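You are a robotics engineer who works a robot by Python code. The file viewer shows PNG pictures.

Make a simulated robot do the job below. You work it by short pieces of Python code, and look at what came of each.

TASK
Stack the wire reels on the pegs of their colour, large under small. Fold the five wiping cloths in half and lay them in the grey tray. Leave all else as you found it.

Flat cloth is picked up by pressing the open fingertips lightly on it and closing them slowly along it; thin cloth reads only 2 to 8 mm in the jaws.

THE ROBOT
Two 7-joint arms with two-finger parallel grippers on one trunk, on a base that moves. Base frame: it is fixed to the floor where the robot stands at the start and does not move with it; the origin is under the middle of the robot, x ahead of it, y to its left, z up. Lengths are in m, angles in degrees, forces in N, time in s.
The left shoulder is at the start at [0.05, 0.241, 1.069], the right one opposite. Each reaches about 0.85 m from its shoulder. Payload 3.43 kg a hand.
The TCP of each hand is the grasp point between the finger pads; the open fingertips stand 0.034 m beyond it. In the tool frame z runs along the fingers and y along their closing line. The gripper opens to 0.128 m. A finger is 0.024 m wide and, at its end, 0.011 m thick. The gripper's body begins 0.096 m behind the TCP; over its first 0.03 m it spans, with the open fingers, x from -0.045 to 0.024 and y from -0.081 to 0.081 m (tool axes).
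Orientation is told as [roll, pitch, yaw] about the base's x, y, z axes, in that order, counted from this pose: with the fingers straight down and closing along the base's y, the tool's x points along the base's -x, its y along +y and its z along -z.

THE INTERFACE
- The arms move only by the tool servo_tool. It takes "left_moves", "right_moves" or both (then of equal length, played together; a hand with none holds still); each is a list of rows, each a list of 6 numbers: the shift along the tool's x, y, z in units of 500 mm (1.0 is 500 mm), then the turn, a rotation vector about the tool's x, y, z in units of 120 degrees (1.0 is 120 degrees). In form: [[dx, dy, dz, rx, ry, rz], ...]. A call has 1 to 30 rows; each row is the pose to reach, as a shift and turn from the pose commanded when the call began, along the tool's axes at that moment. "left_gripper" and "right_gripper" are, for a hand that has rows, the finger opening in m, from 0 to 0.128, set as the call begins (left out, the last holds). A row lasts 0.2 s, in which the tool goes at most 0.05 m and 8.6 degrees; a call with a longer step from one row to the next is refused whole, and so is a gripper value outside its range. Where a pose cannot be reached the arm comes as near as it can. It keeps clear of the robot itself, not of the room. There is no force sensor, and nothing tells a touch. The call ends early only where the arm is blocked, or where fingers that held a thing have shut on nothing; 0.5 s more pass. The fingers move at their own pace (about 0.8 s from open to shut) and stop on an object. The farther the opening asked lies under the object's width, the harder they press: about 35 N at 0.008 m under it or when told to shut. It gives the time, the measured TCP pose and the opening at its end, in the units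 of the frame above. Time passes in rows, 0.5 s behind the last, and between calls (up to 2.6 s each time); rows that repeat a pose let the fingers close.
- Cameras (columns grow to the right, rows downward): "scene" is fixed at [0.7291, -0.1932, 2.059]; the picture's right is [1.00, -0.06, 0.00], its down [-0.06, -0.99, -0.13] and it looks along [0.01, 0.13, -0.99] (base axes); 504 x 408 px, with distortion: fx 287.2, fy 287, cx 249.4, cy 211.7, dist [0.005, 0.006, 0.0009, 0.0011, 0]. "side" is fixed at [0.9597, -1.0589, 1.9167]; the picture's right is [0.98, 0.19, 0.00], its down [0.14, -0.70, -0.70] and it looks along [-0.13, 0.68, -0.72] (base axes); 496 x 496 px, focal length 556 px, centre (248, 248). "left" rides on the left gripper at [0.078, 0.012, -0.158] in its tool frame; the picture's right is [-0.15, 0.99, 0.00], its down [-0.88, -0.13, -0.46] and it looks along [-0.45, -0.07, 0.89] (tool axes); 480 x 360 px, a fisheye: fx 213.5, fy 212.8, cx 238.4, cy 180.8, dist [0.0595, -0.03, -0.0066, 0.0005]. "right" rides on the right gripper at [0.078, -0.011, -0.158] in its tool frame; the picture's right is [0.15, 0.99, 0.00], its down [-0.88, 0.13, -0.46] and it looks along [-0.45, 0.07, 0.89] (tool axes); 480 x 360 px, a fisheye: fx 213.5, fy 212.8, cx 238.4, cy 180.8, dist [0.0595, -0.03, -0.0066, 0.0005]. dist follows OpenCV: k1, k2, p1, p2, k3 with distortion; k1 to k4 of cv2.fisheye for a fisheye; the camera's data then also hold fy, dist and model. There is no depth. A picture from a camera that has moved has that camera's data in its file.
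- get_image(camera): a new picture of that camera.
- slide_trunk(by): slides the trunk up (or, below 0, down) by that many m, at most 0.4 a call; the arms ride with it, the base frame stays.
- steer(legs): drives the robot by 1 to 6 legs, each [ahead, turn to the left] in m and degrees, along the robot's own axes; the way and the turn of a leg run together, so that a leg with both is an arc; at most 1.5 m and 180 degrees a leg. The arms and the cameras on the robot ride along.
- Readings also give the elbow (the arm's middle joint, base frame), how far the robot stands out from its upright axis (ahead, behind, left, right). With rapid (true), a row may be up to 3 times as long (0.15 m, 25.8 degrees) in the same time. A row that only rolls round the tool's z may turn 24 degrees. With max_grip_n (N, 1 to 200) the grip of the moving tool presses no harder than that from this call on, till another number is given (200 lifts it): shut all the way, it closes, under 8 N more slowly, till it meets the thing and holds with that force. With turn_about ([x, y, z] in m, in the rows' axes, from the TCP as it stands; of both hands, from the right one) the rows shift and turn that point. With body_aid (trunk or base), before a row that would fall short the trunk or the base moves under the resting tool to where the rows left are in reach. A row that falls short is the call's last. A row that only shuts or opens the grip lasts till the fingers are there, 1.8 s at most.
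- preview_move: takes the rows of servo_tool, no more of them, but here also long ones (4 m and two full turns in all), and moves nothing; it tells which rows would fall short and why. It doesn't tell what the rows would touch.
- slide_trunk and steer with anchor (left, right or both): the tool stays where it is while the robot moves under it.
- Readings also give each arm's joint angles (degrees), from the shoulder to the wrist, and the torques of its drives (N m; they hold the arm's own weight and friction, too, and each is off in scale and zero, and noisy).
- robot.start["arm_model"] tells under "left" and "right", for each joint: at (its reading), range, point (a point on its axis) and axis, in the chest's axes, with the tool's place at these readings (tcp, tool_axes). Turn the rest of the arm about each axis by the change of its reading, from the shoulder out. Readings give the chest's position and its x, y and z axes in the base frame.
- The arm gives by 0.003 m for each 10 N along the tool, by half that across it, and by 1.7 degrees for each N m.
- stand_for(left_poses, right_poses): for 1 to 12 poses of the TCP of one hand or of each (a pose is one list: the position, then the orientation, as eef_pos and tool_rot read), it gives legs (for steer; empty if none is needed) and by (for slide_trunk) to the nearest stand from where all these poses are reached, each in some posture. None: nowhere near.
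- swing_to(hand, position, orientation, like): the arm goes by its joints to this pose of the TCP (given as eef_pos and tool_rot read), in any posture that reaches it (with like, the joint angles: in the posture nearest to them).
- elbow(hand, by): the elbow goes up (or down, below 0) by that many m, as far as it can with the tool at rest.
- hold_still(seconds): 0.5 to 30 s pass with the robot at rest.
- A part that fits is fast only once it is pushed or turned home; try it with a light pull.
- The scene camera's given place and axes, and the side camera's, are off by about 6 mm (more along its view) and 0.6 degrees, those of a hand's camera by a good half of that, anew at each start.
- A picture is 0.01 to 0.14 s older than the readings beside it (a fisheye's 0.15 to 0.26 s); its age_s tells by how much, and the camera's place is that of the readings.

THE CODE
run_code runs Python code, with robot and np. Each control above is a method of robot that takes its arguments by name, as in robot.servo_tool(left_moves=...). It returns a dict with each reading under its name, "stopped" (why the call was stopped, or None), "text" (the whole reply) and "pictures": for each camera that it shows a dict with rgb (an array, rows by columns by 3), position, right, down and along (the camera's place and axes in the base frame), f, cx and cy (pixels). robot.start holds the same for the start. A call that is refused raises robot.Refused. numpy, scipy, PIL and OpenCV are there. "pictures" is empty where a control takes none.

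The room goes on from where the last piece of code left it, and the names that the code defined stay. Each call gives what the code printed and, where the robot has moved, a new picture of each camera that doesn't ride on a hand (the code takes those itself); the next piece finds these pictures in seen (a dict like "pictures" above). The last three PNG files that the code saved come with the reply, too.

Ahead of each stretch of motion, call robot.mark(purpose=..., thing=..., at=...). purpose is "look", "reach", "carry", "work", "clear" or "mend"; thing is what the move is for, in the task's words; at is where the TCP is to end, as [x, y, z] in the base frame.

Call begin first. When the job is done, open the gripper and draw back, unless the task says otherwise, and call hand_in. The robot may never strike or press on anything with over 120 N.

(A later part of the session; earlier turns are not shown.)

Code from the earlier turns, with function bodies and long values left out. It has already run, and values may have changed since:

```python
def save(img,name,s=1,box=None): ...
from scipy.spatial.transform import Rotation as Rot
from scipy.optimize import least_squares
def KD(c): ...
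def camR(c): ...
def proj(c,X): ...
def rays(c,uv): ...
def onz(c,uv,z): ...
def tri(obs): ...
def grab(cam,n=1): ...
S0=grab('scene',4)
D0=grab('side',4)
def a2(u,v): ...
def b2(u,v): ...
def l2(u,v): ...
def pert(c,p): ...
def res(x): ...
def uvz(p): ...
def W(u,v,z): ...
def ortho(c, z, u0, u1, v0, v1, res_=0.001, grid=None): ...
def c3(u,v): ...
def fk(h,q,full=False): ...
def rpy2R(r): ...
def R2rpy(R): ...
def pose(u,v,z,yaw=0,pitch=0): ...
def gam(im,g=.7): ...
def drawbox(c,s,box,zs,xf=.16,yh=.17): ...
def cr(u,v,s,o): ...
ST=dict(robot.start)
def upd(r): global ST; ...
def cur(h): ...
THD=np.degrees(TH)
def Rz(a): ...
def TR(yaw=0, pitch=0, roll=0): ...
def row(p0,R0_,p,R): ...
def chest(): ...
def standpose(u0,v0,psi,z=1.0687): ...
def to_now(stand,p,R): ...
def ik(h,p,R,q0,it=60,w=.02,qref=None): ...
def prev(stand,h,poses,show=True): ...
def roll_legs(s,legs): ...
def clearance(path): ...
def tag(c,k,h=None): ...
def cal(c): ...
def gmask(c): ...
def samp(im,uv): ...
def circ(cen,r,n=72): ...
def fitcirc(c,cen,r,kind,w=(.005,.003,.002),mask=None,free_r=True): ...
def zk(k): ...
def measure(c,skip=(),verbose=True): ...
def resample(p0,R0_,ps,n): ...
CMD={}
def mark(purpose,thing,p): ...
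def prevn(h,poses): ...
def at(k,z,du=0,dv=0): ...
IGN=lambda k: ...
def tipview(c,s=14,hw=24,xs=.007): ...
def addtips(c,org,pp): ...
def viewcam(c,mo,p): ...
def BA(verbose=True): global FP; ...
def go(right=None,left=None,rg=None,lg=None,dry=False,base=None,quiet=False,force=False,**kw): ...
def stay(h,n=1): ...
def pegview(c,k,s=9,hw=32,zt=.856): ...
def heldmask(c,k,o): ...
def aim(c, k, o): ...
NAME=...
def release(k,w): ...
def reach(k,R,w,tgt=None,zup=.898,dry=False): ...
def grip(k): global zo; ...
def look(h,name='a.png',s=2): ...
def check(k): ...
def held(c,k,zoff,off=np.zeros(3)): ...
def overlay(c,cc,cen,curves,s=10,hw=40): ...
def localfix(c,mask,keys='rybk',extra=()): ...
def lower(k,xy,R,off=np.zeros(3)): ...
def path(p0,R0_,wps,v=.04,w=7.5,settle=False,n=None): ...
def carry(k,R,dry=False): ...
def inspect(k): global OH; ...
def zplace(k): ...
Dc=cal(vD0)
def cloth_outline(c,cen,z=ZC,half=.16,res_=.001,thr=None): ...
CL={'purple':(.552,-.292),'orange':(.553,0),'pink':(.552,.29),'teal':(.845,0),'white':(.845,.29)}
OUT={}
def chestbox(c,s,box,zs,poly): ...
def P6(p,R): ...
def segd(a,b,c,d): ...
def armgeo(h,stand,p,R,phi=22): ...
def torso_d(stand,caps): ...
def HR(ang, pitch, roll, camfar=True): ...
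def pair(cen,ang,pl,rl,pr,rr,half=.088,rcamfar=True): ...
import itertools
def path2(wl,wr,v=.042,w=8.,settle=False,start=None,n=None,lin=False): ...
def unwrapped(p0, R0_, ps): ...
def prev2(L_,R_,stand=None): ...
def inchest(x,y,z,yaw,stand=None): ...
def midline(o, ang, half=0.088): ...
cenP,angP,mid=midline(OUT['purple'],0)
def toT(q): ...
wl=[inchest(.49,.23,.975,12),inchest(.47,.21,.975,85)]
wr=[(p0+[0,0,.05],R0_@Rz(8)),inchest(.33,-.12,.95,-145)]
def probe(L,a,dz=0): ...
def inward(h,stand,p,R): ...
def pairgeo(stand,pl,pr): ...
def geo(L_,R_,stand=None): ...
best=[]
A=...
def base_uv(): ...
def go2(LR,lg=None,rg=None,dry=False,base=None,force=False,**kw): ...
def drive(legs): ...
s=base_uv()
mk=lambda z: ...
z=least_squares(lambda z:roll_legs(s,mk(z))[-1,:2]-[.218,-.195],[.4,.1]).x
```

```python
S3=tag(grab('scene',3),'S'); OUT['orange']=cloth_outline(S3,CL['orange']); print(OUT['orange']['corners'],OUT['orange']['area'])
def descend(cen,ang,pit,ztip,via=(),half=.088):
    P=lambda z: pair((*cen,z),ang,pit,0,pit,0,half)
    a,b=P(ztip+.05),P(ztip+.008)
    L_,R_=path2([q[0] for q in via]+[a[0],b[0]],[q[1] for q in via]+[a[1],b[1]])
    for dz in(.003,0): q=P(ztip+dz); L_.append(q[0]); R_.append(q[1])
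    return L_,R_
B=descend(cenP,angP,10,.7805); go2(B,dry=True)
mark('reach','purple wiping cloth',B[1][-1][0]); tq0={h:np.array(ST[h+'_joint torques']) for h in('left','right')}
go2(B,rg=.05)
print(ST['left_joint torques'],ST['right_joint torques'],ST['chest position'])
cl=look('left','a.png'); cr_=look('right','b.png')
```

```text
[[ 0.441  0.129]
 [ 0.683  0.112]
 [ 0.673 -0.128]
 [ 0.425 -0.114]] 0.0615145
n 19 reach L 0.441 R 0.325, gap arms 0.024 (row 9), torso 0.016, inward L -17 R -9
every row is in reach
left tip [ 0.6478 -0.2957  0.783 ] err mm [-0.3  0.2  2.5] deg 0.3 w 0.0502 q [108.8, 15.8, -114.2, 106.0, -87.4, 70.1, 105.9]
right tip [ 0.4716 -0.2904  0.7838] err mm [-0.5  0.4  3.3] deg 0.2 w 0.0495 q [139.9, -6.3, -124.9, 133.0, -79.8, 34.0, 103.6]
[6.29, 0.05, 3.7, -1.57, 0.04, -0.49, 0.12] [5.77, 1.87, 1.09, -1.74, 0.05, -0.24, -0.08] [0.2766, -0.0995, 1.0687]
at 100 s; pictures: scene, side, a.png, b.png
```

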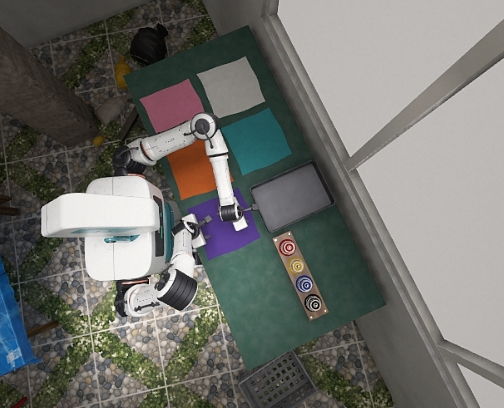

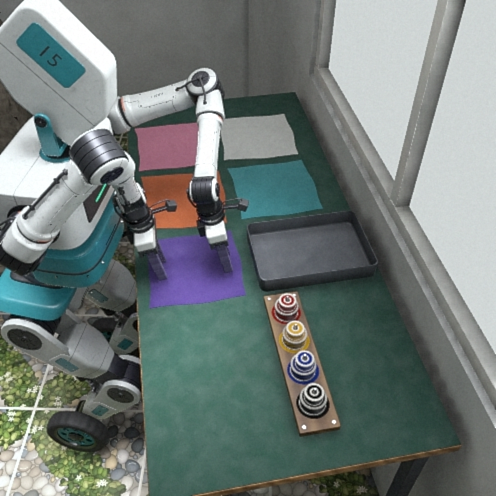

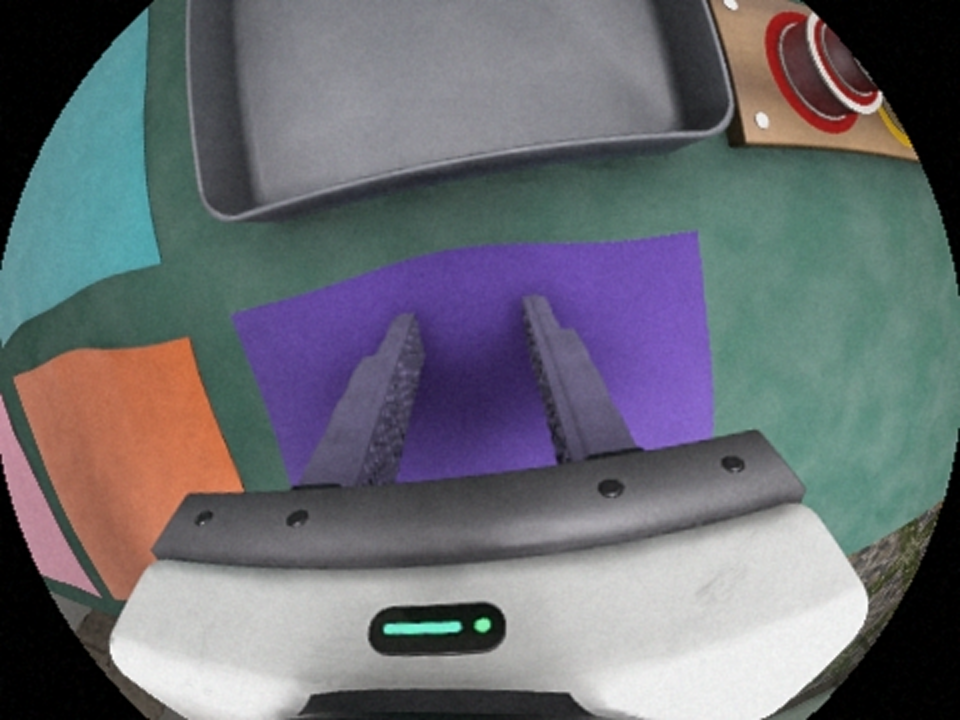

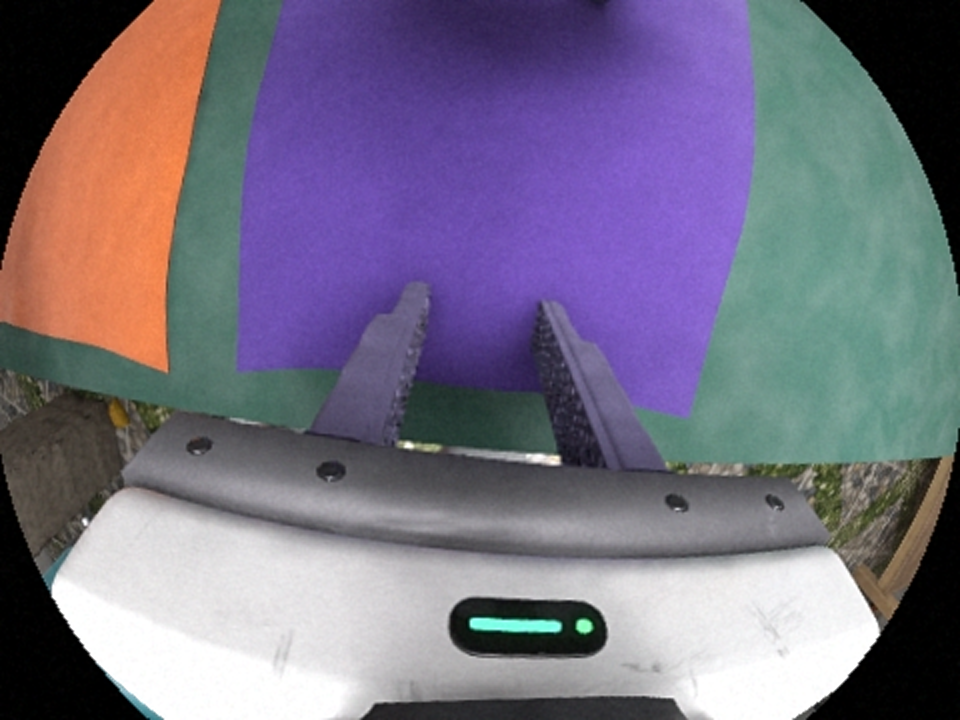

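```python
mark('work','purple wiping cloth',cur('right')[0])
bl,br=CMD['left'],CMD['right']
L_=[(bl[0]+[0,0,.0007],bl[1])]*3; R_=[(br[0]+[0,0,.0014],br[1])]*3
t0=ST['time']; go2((L_,R_),lg=0,rg=0,base={'left':bl,'right':br},max_grip_n=7.5); print(ST['time']-t0)
cl=look('left','a.png'); cr_=look('right','b.png'); save(grab('side')['rgb'],'c.png',6,(120,200,280,320))
```

```text
left tip [ 0.6477 -0.2963  0.783 ] err mm [-0.4 -0.3  1.8] deg 0.3 w 0.029 q [108.8, 15.9, -114.1, 106.1, -87.3, 70.1, 105.7]
right tip [ 0.4716 -0.291   0.7838] err mm [-0.3 -0.2  1.9] deg 0.2 w 0.0406 q [139.7, -5.9, -124.8, 132.9, -79.3, 34.4, 103.0]
2.0
at 102 s; pictures: scene, side, a.png, b.png, c.png
```

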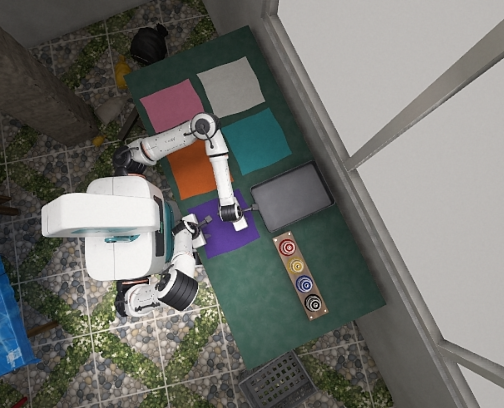

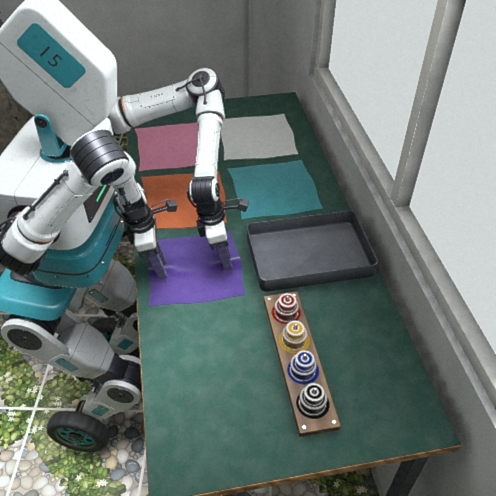

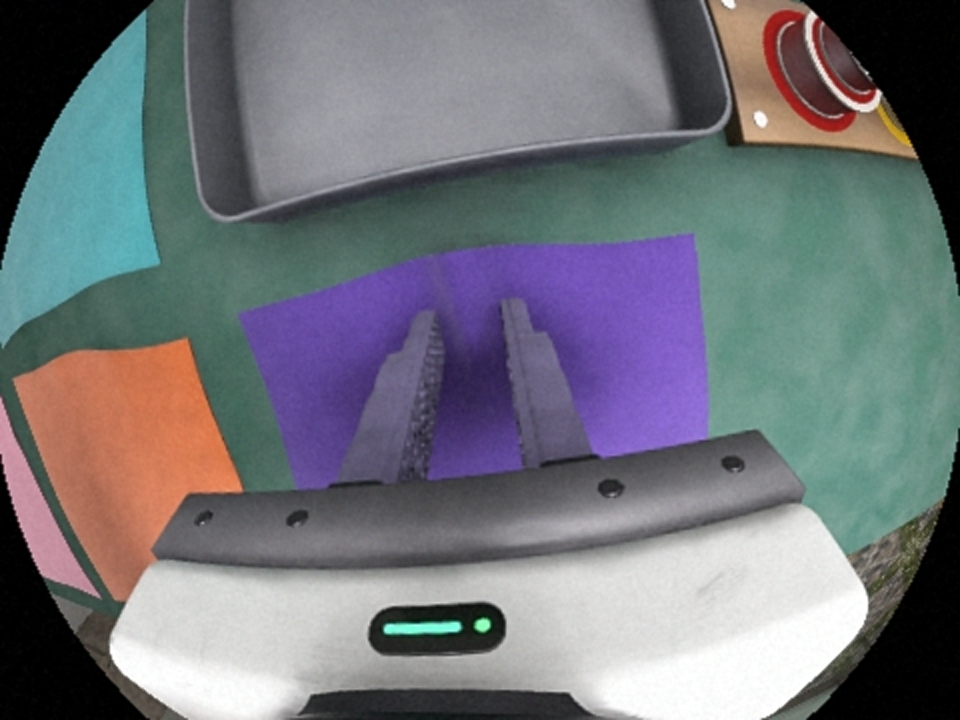

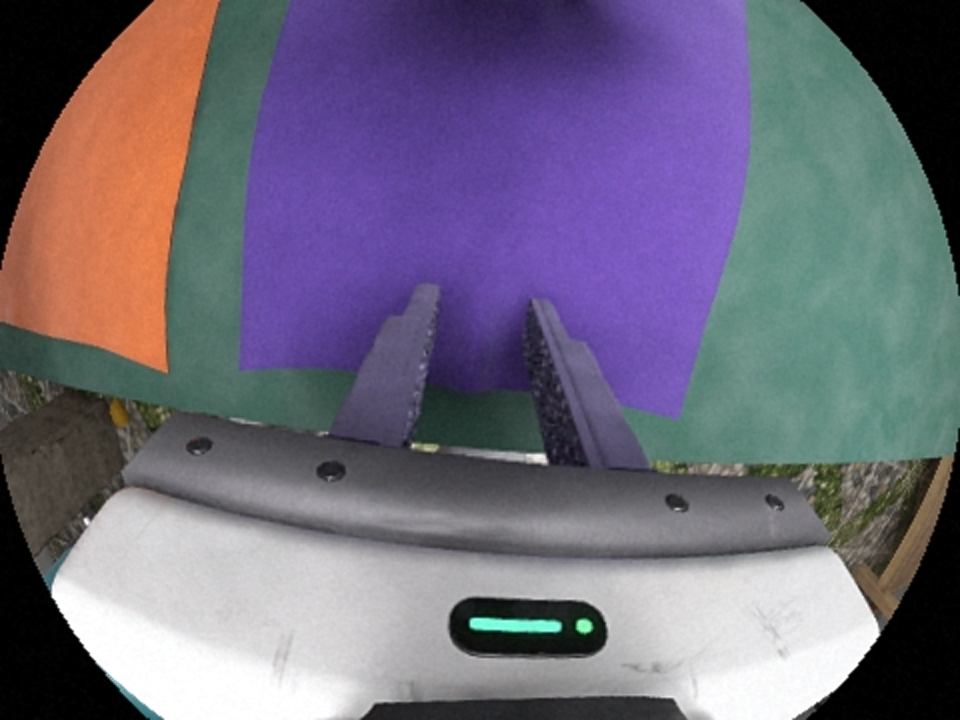

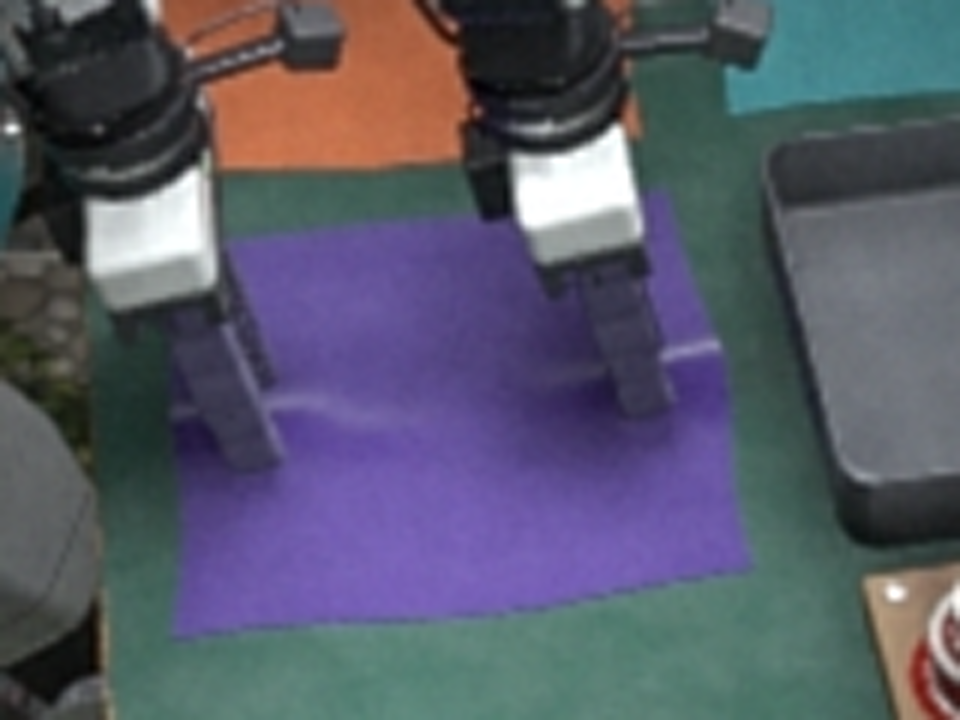

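```python
def hold2(n=1,**kw):
    z=[[0.]*6]*n; r=upd(robot.servo_tool(left_moves=z,right_moves=z,**kw))
    for h in('left','right'):
        p,R=cur(h); print(h,'tip',uvz(p+.034*R[:,2]),'off cmd mm',np.round(uvz(p-CMD[h][0])*1e3,1),'w',ST[h+'_gripper_width'])
    print('t',ST['time'],r['stopped'])
def shots(box=(120,200,280,320),s=6):
    global cl,cr_,dd
    cl=look('left','a.png'); cr_=look('right','b.png'); dd=tag(grab('side',2),'D'); save(dd['rgb'],'c.png',s,box)
hold2(1,left_gripper=0.,right_gripper=0.,max_grip_n=14); shots()
```

```text
left tip [ 0.6476 -0.2962  0.783 ] off cmd mm [-0.3 -0.2  1.8] w 0.0162
right tip [ 0.4716 -0.2904  0.7838] off cmd mm [-0.5  0.5  1.9] w 0.0284
t 102.5 None
at 102 s; pictures: scene, side, a.png, b.png, c.png
```

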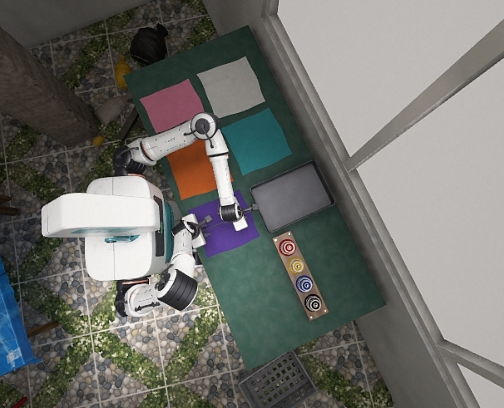

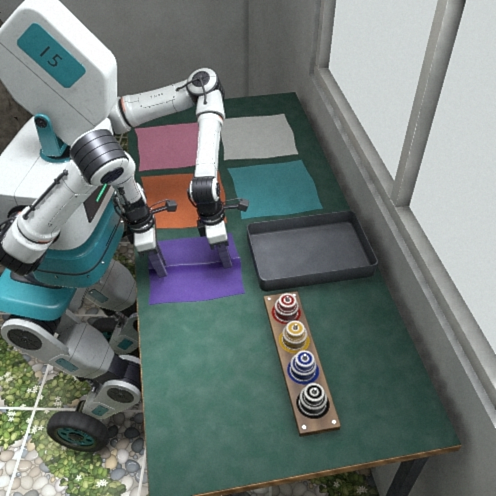

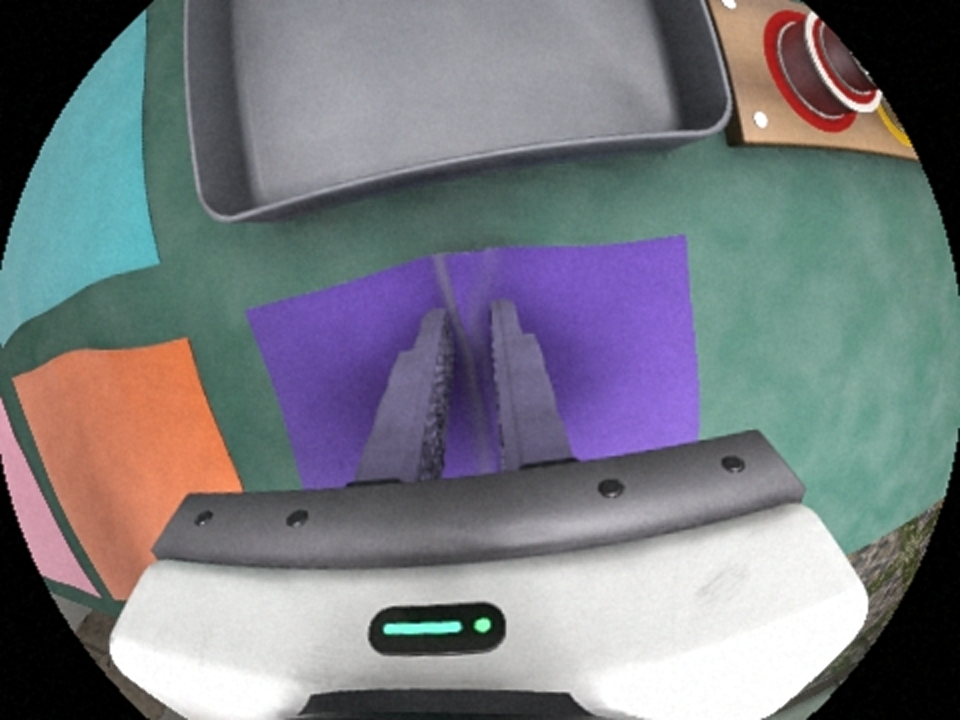

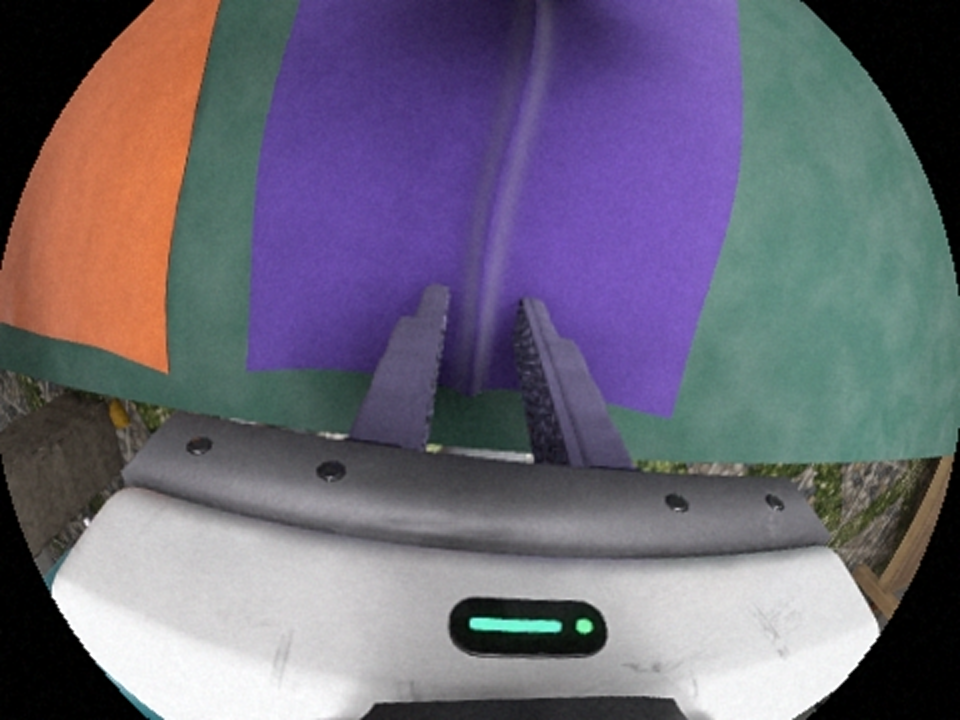

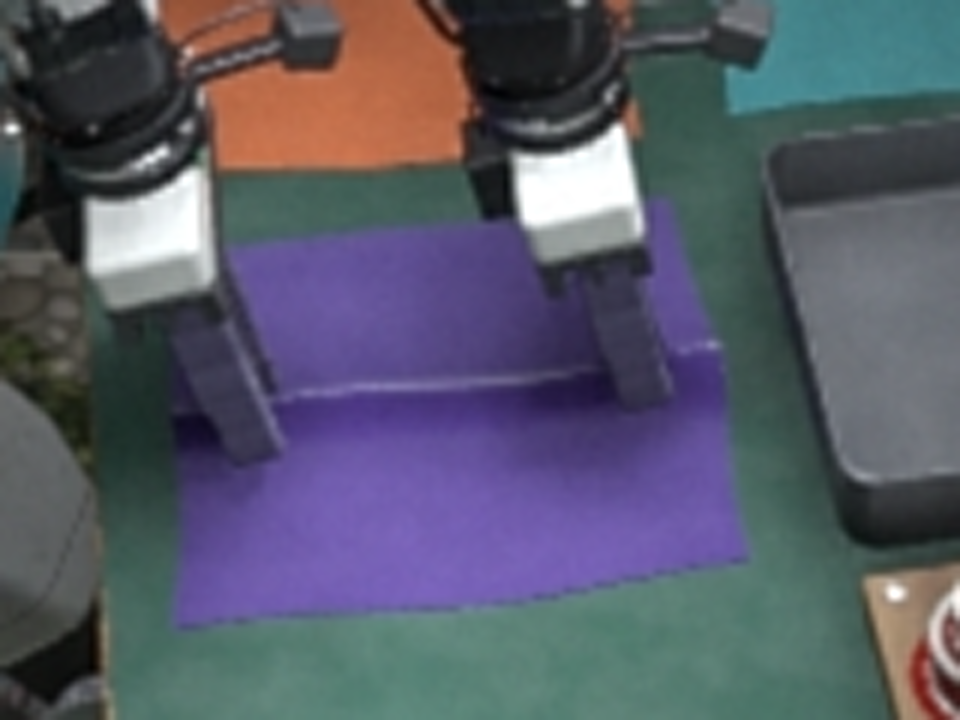

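```python
hold2(7); shots()
```

```text
left tip [ 0.6476 -0.2964  0.783 ] off cmd mm [-0.2 -0.3  1.8] w 0.0023
right tip [ 0.4717 -0.2899  0.7839] off cmd mm [-0.2  0.9  2. ] w 0.0023
t 104.0 None
at 104 s; pictures: scene, side, a.png, b.png, c.png
```

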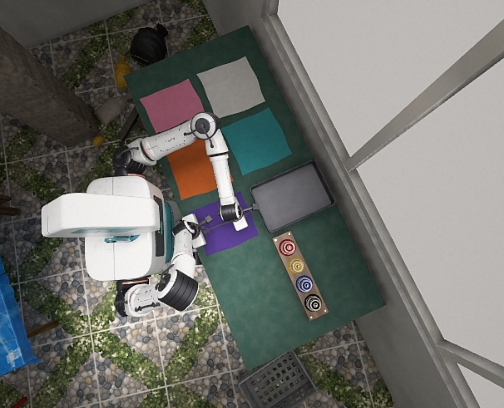

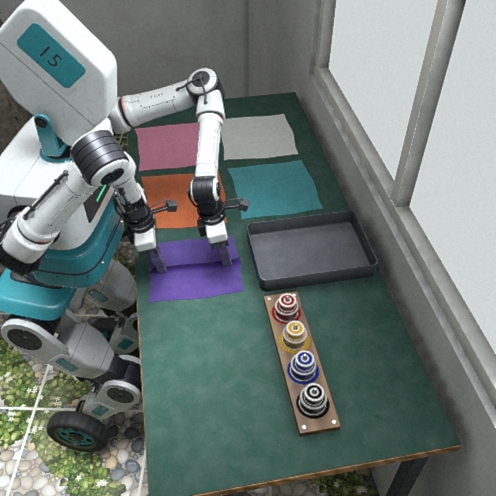

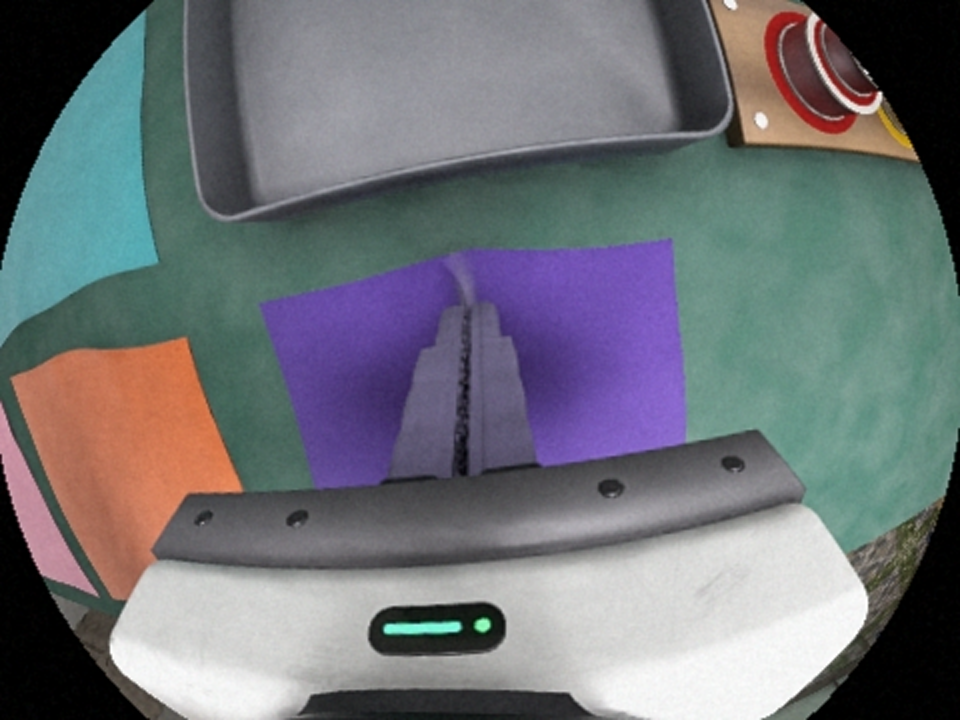

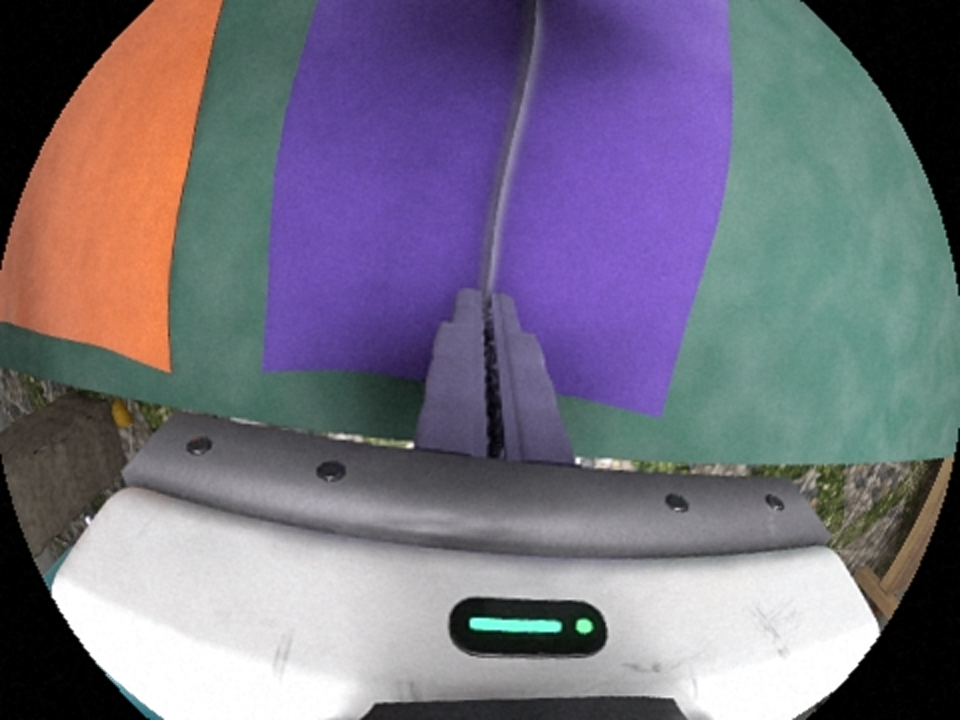

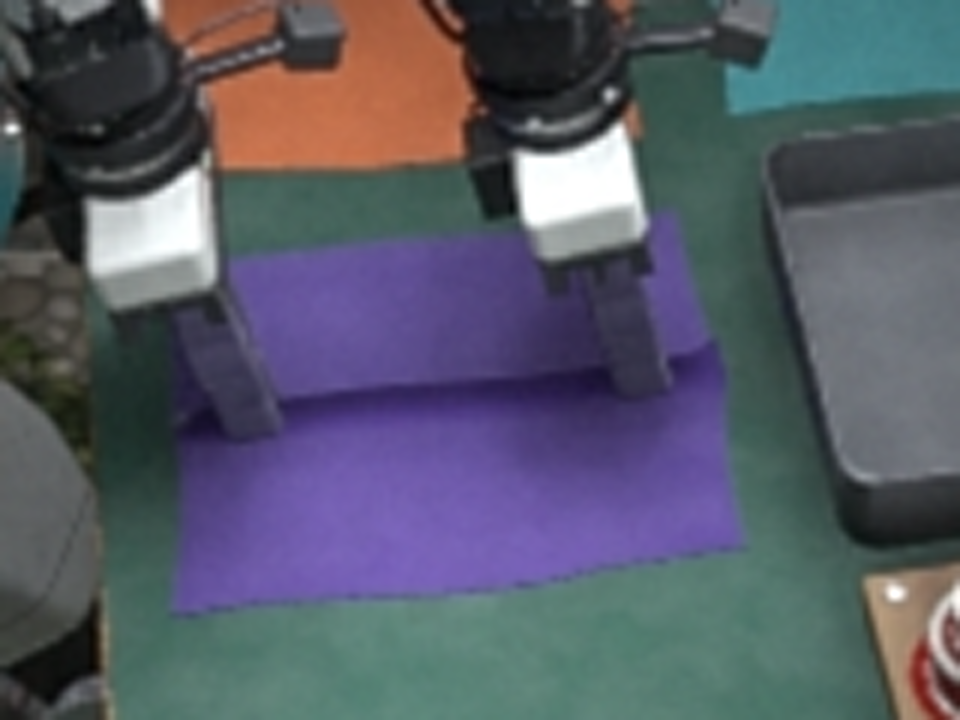

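```python
for c_,pp in ((cl,[(261,303),(672,238)]),(cr_,[(263,371),(662,415)])):
    print([uvz(onz(cal(c_),l2(*q),.780)[0])[:2] for q in pp])
UC=.868
bl,br=CMD['left'],CMD['right']
u1=pair((*cenP,.80),angP,10,0,10,0); u2=pair((cenP[0]+.01,cenP[1],.90),angP,10,0,10,0); u3=pair((.66,-.325,.955),angP/2,13,12,13,1); ov=pair((UC,-.382,.945),0,18,31,18,3)
C=path2(*zip(u1,u2,u3,ov),v=.033,start=(bl,br),settle=True); geo(*C)
mark('carry','purple wiping cloth',pair((UC,-.27,.79),0,18,35,18,8)[1][0])
go2(C,base={'left':bl,'right':br},max_grip_n=20); shots((200,150,400,310),5)
```

```text
[array([ 0.6776, -0.1894]), array([ 0.6732, -0.4019])]
[array([ 0.4296, -0.1795]), array([ 0.4278, -0.3962])]
n 16 reach L 0.593 R 0.531, gap arms 0.030 (row 6), torso 0.017, inward L -7 R -3
left tip [ 0.9558 -0.3826  0.9446] err mm [-0.2 -0.7 -0.3] deg 0.3 w 0.0023 q [100.6, 10.3, -93.8, 35.7, -74.6, 62.9, 49.1]
right tip [ 0.7803 -0.3824  0.9445] err mm [ 0.4 -0.4 -0.5] deg 0.4 w 0.0023 q [122.0, 2.5, -116.8, 66.8, -63.5, 69.9, 36.8]
at 109 s; pictures: scene, side, a.png, b.png, c.png
```

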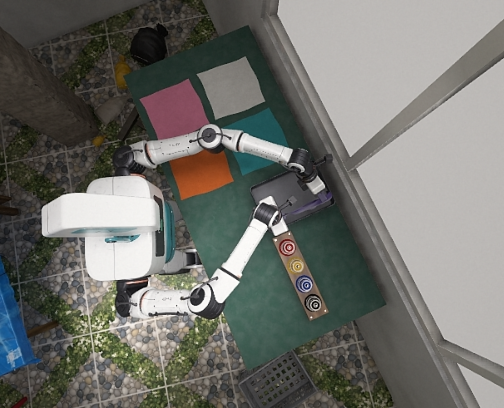

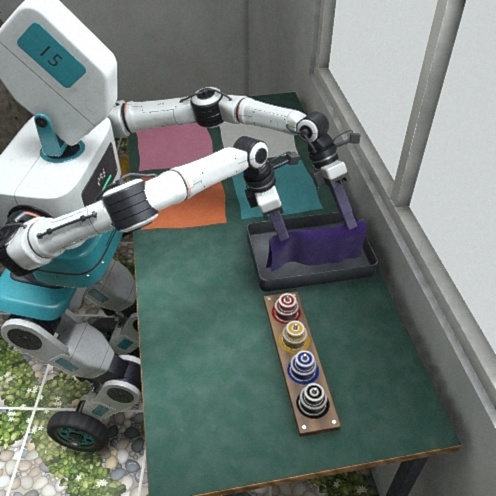

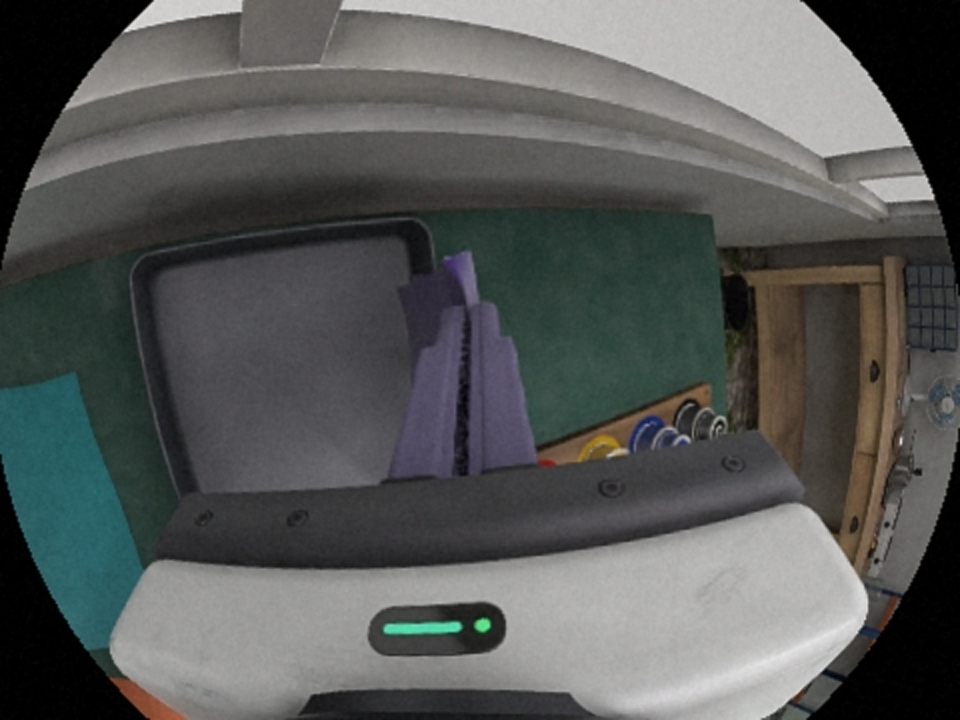

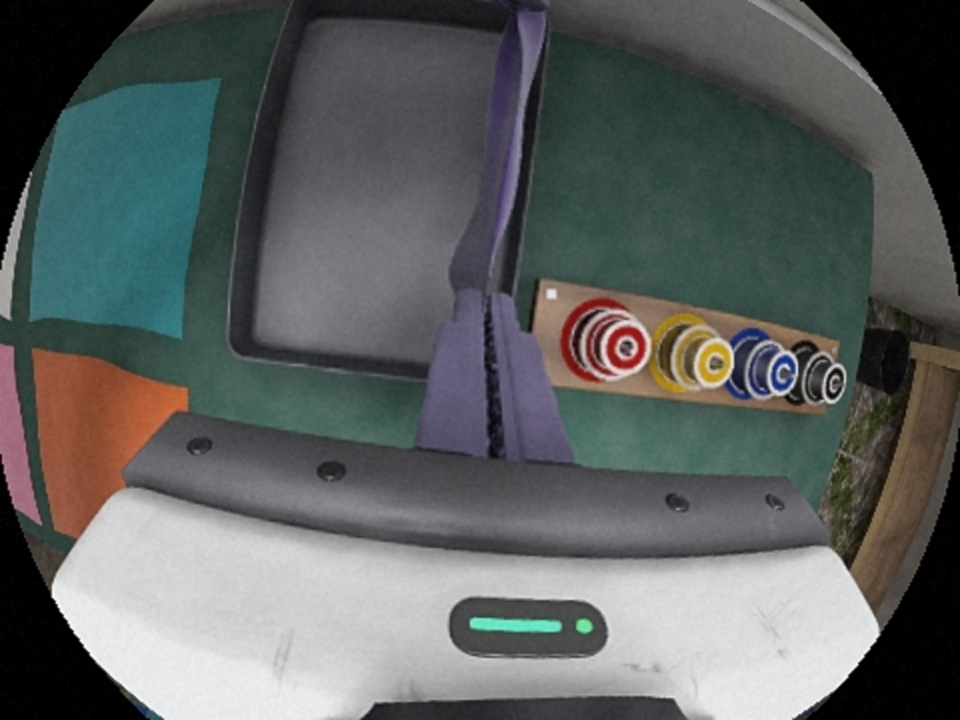

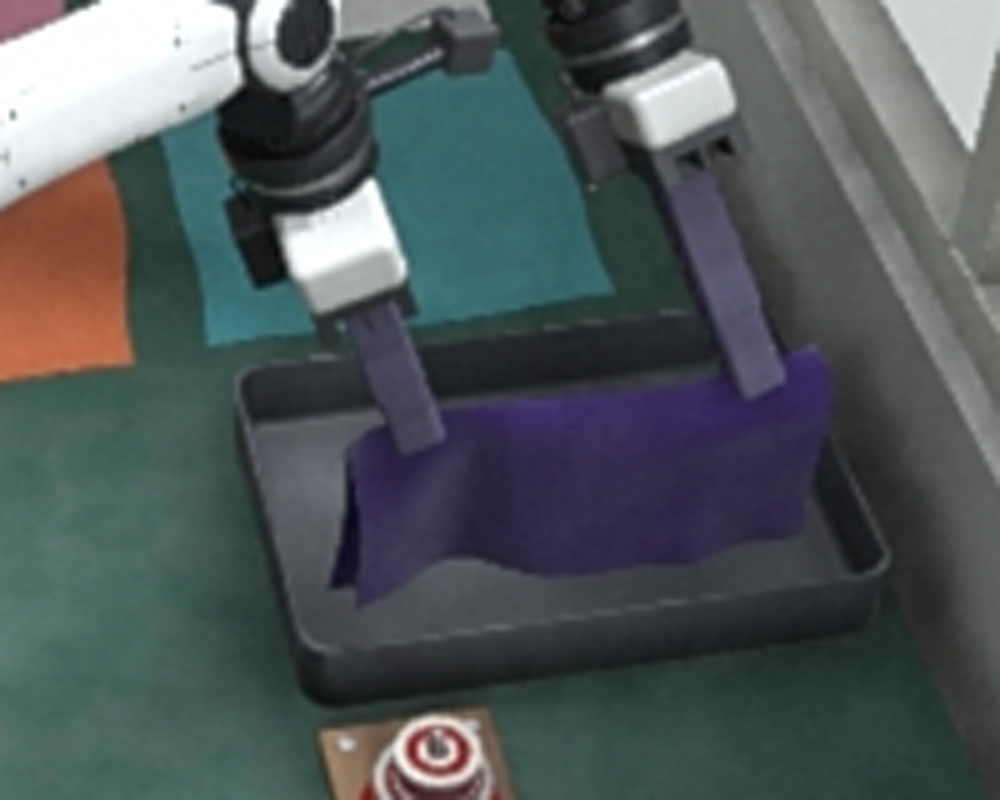

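```python
def pair2(uc,v,zl,zr,pl,rl,pr,rr,half=.088,ang=0):
    return pair((uc,v,zl),ang,pl,rl,pr,rr,half)[0],pair((uc,v,zr),ang,pl,rl,pr,rr,half)[1]
def laypath(zf=.782,ve=-.378,pl=17,pr=12,rl=34,rr=7,Lh=.107):
    zt=zf+Lh
    W_=[pair2(UC,ve,zt+.012,zt+.012,pl,rl-2,pr+1,rr-3),pair2(UC,ve+.016,zt-.007,zt-.007,pl,rl-1,pr,rr-2),pair2(UC,ve+.043,zt-.029,zt-.029,pl,rl,pr,rr-1),
        pair2(UC,ve+.078,zf+.043,zf+.043,pl,rl,pr,rr),pair2(UC,ve+.104,zf+.022,zf+.019,pl,rl,pr,rr),pair2(UC,ve+.114,zf+.018,zf+.012,pl,rl,pr,rr)]
    return path2(*zip(*W_),v=.018,settle=True)
Lp=laypath(); go2(Lp,dry=True)
```

```text
n 14 reach L 0.592 R 0.574, gap arms 0.046 (row 14), torso 0.278, inward L -7 R 21
every row is in reach
at 109 s; pictures: scene, side
```

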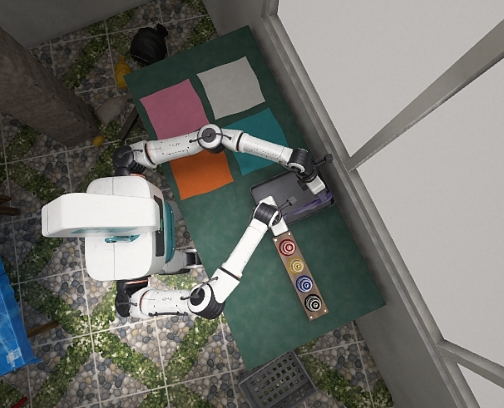

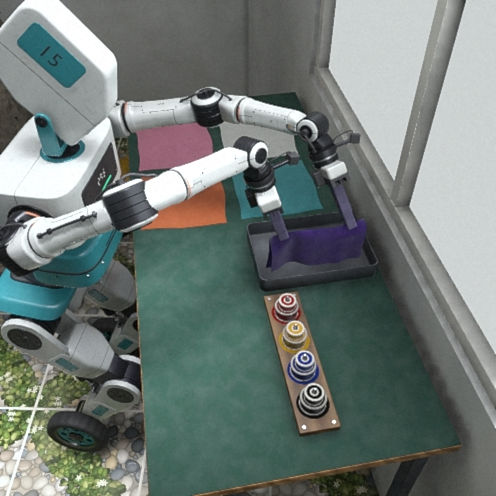

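```python
def laypath(zf=.782,ve=-.378,pl=17,pr=13,rl=34,rr=2,Lh=.107):
    zt=zf+Lh
    W_=[pair2(UC,ve,zt+.012,zt+.012,pl,rl-2,pr+1,rr),pair2(UC,ve+.016,zt-.007,zt-.007,pl,rl-1,pr,rr),pair2(UC,ve+.043,zt-.029,zt-.029,pl,rl,pr,rr),
        pair2(UC,ve+.078,zf+.043,zf+.043,pl,rl,pr,rr),pair2(UC,ve+.104,zf+.022,zf+.019,pl,rl,pr,rr),pair2(UC,ve+.114,zf+.018,zf+.012,pl,rl,pr,rr)]
    return path2(*zip(*W_),v=.018,settle=True)
Lp=laypath(); geo(*Lp); go2(Lp); shots((220,170,400,310),6)
```

```text
n 14 reach L 0.592 R 0.562, gap arms 0.052 (row 14), torso 0.281, inward L -7 R 16
left tip [ 0.9561 -0.2645  0.7998] err mm [ 0.2 -0.4 -0.3] deg 0.3 w 0.0023 q [87.5, 35.1, -96.8, 60.8, -74.0, 46.2, 44.4]
right tip [ 0.7794 -0.2643  0.7941] err mm [-0.9 -0.2 -0. ] deg 0.5 w 0.0023 q [105.1, -16.4, -119.8, 54.8, -68.8, 64.4, 45.9]
at 112 s; pictures: scene, side, a.png, b.png, c.png
```

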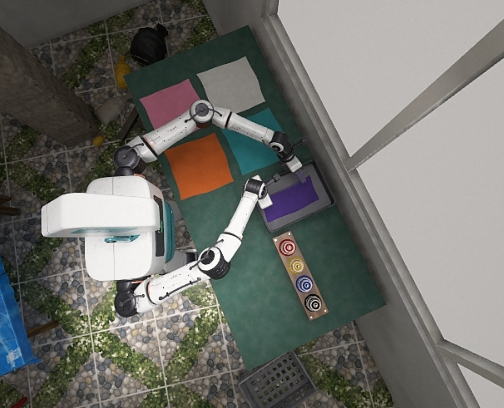

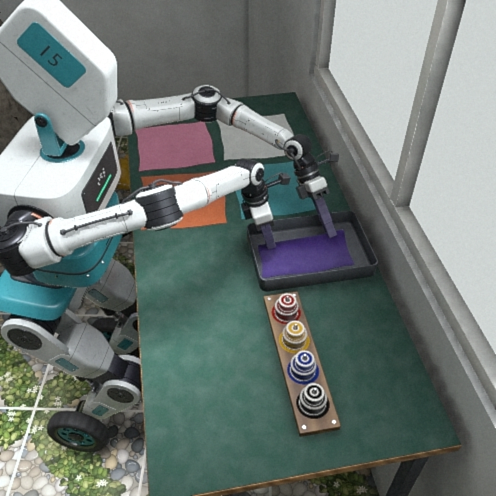

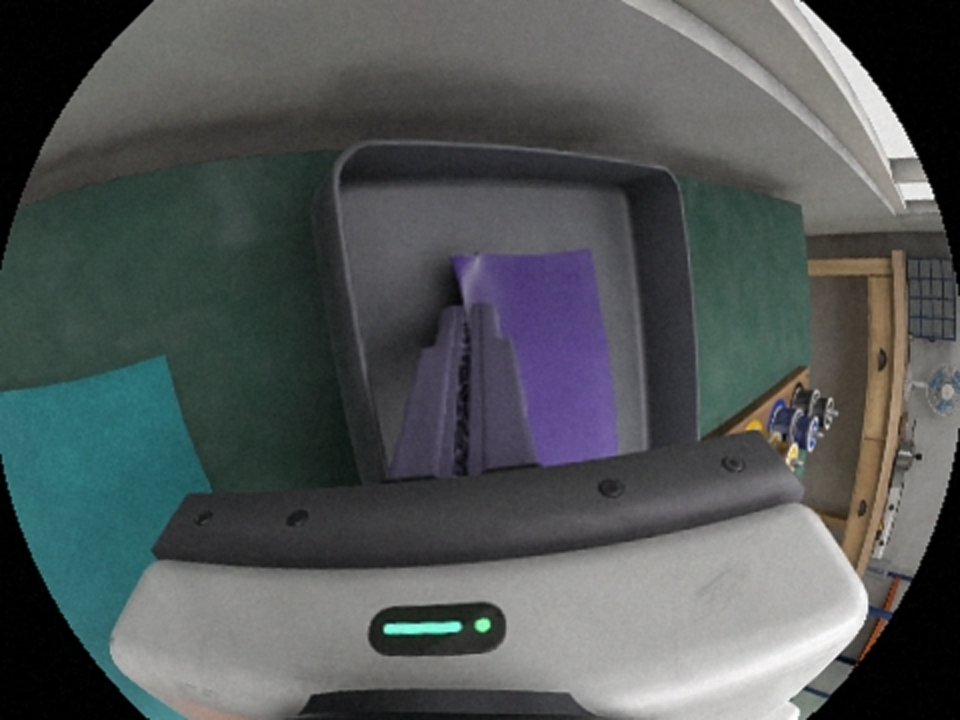

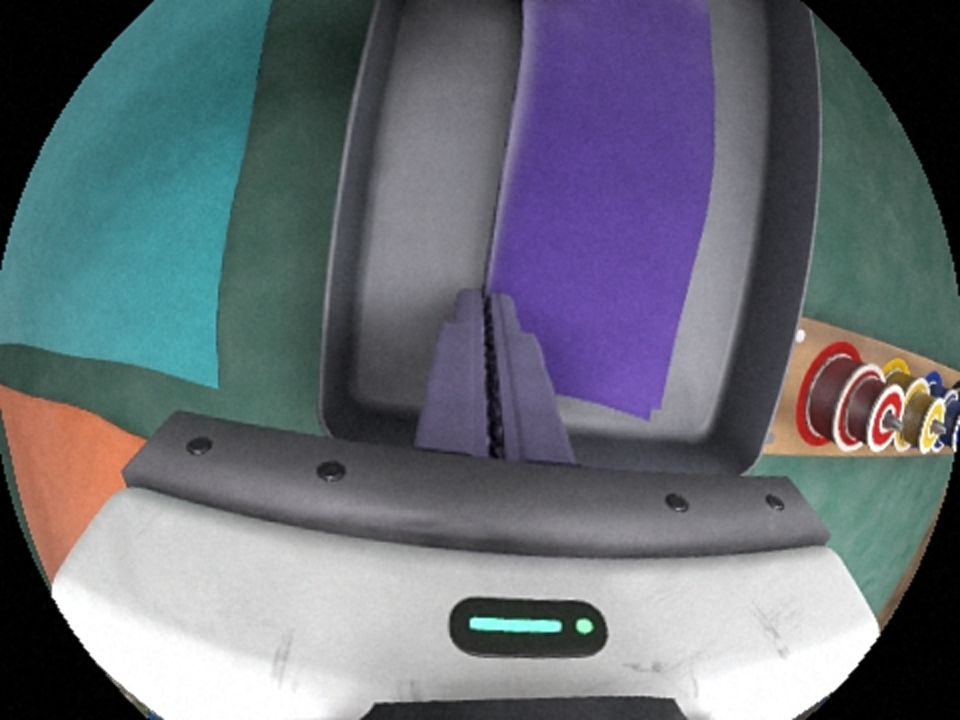

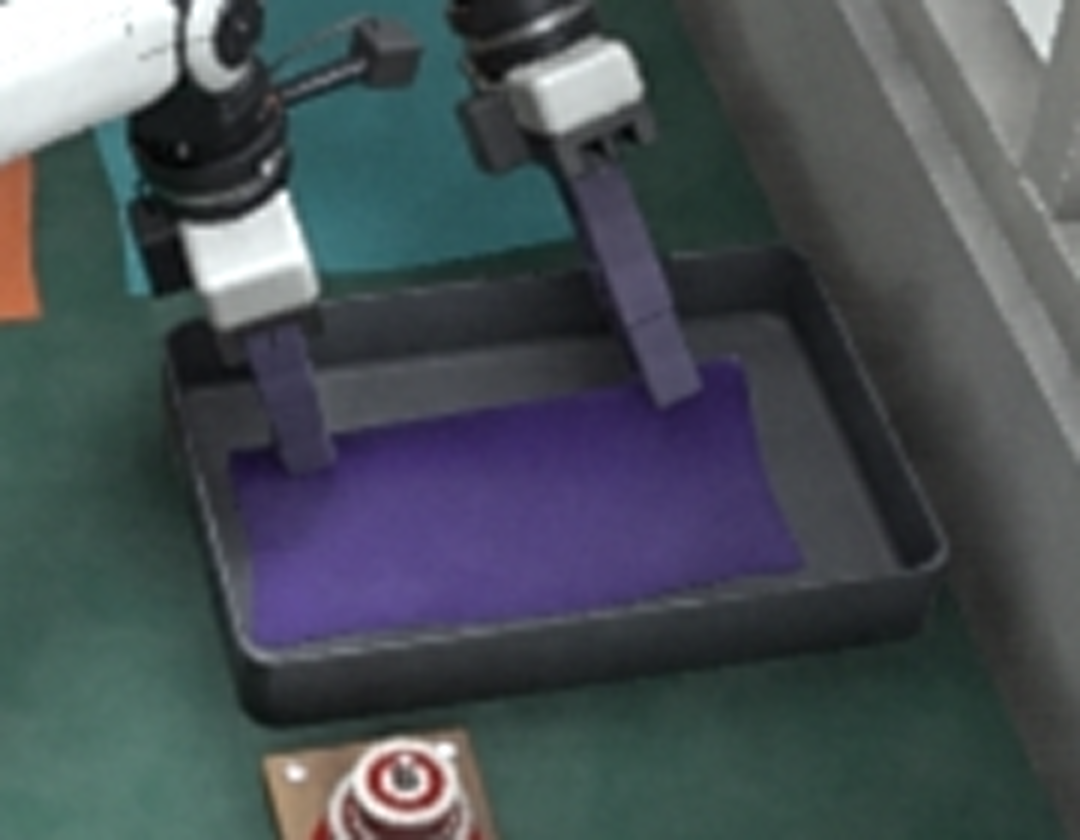

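```python
TB=base_uv().copy(); print(TB)
MID={k:midline(OUT[k],90) for k in('orange','pink','teal','white')}
for k,m in MID.items(): print(k,m)
def search(k,pits=(5,10,15,20),show=6):
    cen,ang,_=MID[k]; out=[]
    for L,t,pit in itertools.product(np.arange(-.08,.061,.01),range(10,61,5),pits):
        pth=roll_legs(TB,[[L,t]]); cl_=clearance(pth)
        if cl_<.02: continue
        st=standpose(*pth[-1]); g=np.array([pairgeo(st,*pair((*cen,z),ang,pit,0,pit,0)) for z in(.782,)])
        sc=min((.6-g[:,:2].max())/.015,(20-g[:,4:].max())/6,g[:,2].min()/.012,(g[:,3].min()-.005)/.015,(g[:,:2].min()-.23)/.03)
        out.append((-round(min(sc,1.5),2),pit,t,round(L,2),np.round(pth[-1],3).tolist(),np.round(g[0],3).tolist()))
    out.sort()
    for pit in pits:
        for o in [o for o in out if o[1]==pit][:3]: print(k,*o)
for k in('orange','pink','teal'): search(k,(10,15,20))
# sill: its front edge, seen in the side picture and in the left hand's picture
for z in (1.0,1.05,1.1,1.15,1.2):
    print(z,uvz(onz(Dc,b2(945,420)-[20,0],z)[0]))
save(gam(D0['rgb']),'a.png',4,(290,0,496,330)); save(gam(S0['rgb']),'b.png',4,(240,0,480,330))
```

```text
[  0.2227  -0.1932 -19.9188]
orange (array([ 0.5582, -0.0047]), np.float64(86.24810460646263), array([ 0.3, -0.3, -1.3, -2.4, -3.5, -4.4, -5. , -4.9, -4.7, -4.7, -4.2, -4. , -3. , -1.8, -0.2]))
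pink (array([0.5592, 0.288 ]), np.float64(90.31944469567827), array([-1.3, -2. , -3.4, -4.3, -5.3, -5.9, -6.2, -6.4, -6.4, -6. , -5. , -4.6, -3.4, -1.7, -0.6]))
teal (array([ 0.8481, -0.0051]), np.float64(90.01721402591515), array([-0.4, -1. , -2. , -4.3, -4.3, -5.4, -5.8, -6.7, -6.1, -6. , -5.8, -4.8, -3.9, -2.6, -1.2]))
white (array([0.85  , 0.2873]), np.float64(87.41196086754958), array([-2. , -2.8, -3.6, -4.4, -5.6, -7.1, -7.4, -6.9, -7. , -7. , -6.2, -5.2, -4.3, -3.3, -1.6]))
orange -1.5 10 10 -0.08 [0.145, -0.173, -9.919] [0.326, 0.485, 0.032, 0.147, -62.679, 8.298]
orange -1.5 10 10 -0.07 [0.155, -0.175, -9.919] [0.316, 0.479, 0.032, 0.137, -64.045, 8.274]
orange -1.5 10 10 -0.06 [0.165, -0.178, -9.919] [0.306, 0.473, 0.032, 0.127, -65.418, 8.313]
orange -1.5 15 10 -0.08 [0.145, -0.173, -9.919] [0.327, 0.471, 0.024, 0.149, -58.528, 4.068]
orange -1.5 15 10 -0.07 [0.155, -0.175, -9.919] [0.317, 0.465, 0.024, 0.139, -59.781, 4.042]
orange -1.5 15 10 -0.06 [0.165, -0.178, -9.919] [0.307, 0.458, 0.024, 0.129, -61.032, 4.078]
orange -1.32 20 10 -0.08 [0.145, -0.173, -9.919] [0.33, 0.459, 0.016, 0.15, -54.326, 0.0]
orange -1.32 20 10 -0.07 [0.155, -0.175, -9.919] [0.32, 0.452, 0.016, 0.14, -55.466, -0.039]
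orange -1.32 20 10 -0.06 [0.165, -0.178, -9.919] [0.31, 0.445, 0.016, 0.13, -56.596, -0.017]
pink -1.5 10 55 -0.05 [0.175, -0.2, 35.081] [0.569, 0.561, 0.032, 0.296, -18.157, 10.221]
pink -1.5 10 55 -0.04 [0.185, -0.198, 35.081] [0.56, 0.556, 0.032, 0.287, -20.658, 10.05]
pink -1.5 10 55 -0.03 [0.194, -0.197, 35.081] [0.552, 0.551, 0.032, 0.278, -22.999, 9.961]
pink -1.5 15 55 -0.07 [0.156, -0.202, 35.081] [0.575, 0.549, 0.024, 0.305, -13.79, 5.117]
pink -1.5 15 55 -0.06 [0.165, -0.201, 35.081] [0.567, 0.544, 0.024, 0.296, -16.439, 4.953]
pink -1.5 15 55 -0.05 [0.175, -0.2, 35.081] [0.558, 0.54, 0.024, 0.288, -18.884, 4.865]
pink -1.32 20 50 -0.08 [0.145, -0.2, 30.081] [0.552, 0.552, 0.016, 0.296, -21.896, 7.865]
pink -1.32 20 50 -0.07 [0.155, -0.199, 30.081] [0.543, 0.547, 0.016, 0.287, -24.125, 7.657]
pink -1.32 20 50 -0.06 [0.165, -0.198, 30.081] [0.534, 0.542, 0.016, 0.279, -26.25, 7.53]
teal -0.05 10 30 0.02 [0.242, -0.195, 10.081] [0.599, 0.588, 0.032, 0.367, 0.162, 2.952]
teal 0.08 10 25 0.03 [0.252, -0.197, 5.081] [0.568, 0.601, 0.032, 0.358, -15.171, 13.678]
teal 0.6 10 30 0.01 [0.233, -0.194, 10.081] [0.609, 0.596, 0.032, 0.377, 6.448, 5.44]
teal -0.63 15 25 0.03 [0.252, -0.197, 5.081] [0.569, 0.591, 0.024, 0.356, -12.573, 7.3]
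teal -0.08 15 25 0.02 [0.242, -0.196, 5.081] [0.579, 0.599, 0.024, 0.366, -9.867, 10.01]
teal 0.03 15 30 0.02 [0.242, -0.195, 10.081] [0.6, 0.577, 0.024, 0.365, 2.93, -2.237]
teal -1.26 20 25 0.03 [0.252, -0.197, 5.081] [0.571, 0.581, 0.016, 0.355, -9.778, 2.244]
teal -0.71 20 25 0.02 [0.242, -0.196, 5.081] [0.581, 0.589, 0.016, 0.365, -7.028, 4.381]
teal -0.36 20 20 0.04 [0.262, -0.2, 0.081] [0.54, 0.595, 0.016, 0.343, -22.061, 12.08]
1.0 [ 1.055  -0.3993  1.    ]
1.05 [ 1.0253 -0.4504  1.05  ]
1.1 [ 0.9956 -0.5015  1.1   ]
1.15 [ 0.966  -0.5527  1.15  ]
1.2 [ 0.9363 -0.6038  1.2   ]
at 112 s; pictures: a.png, b.png
```

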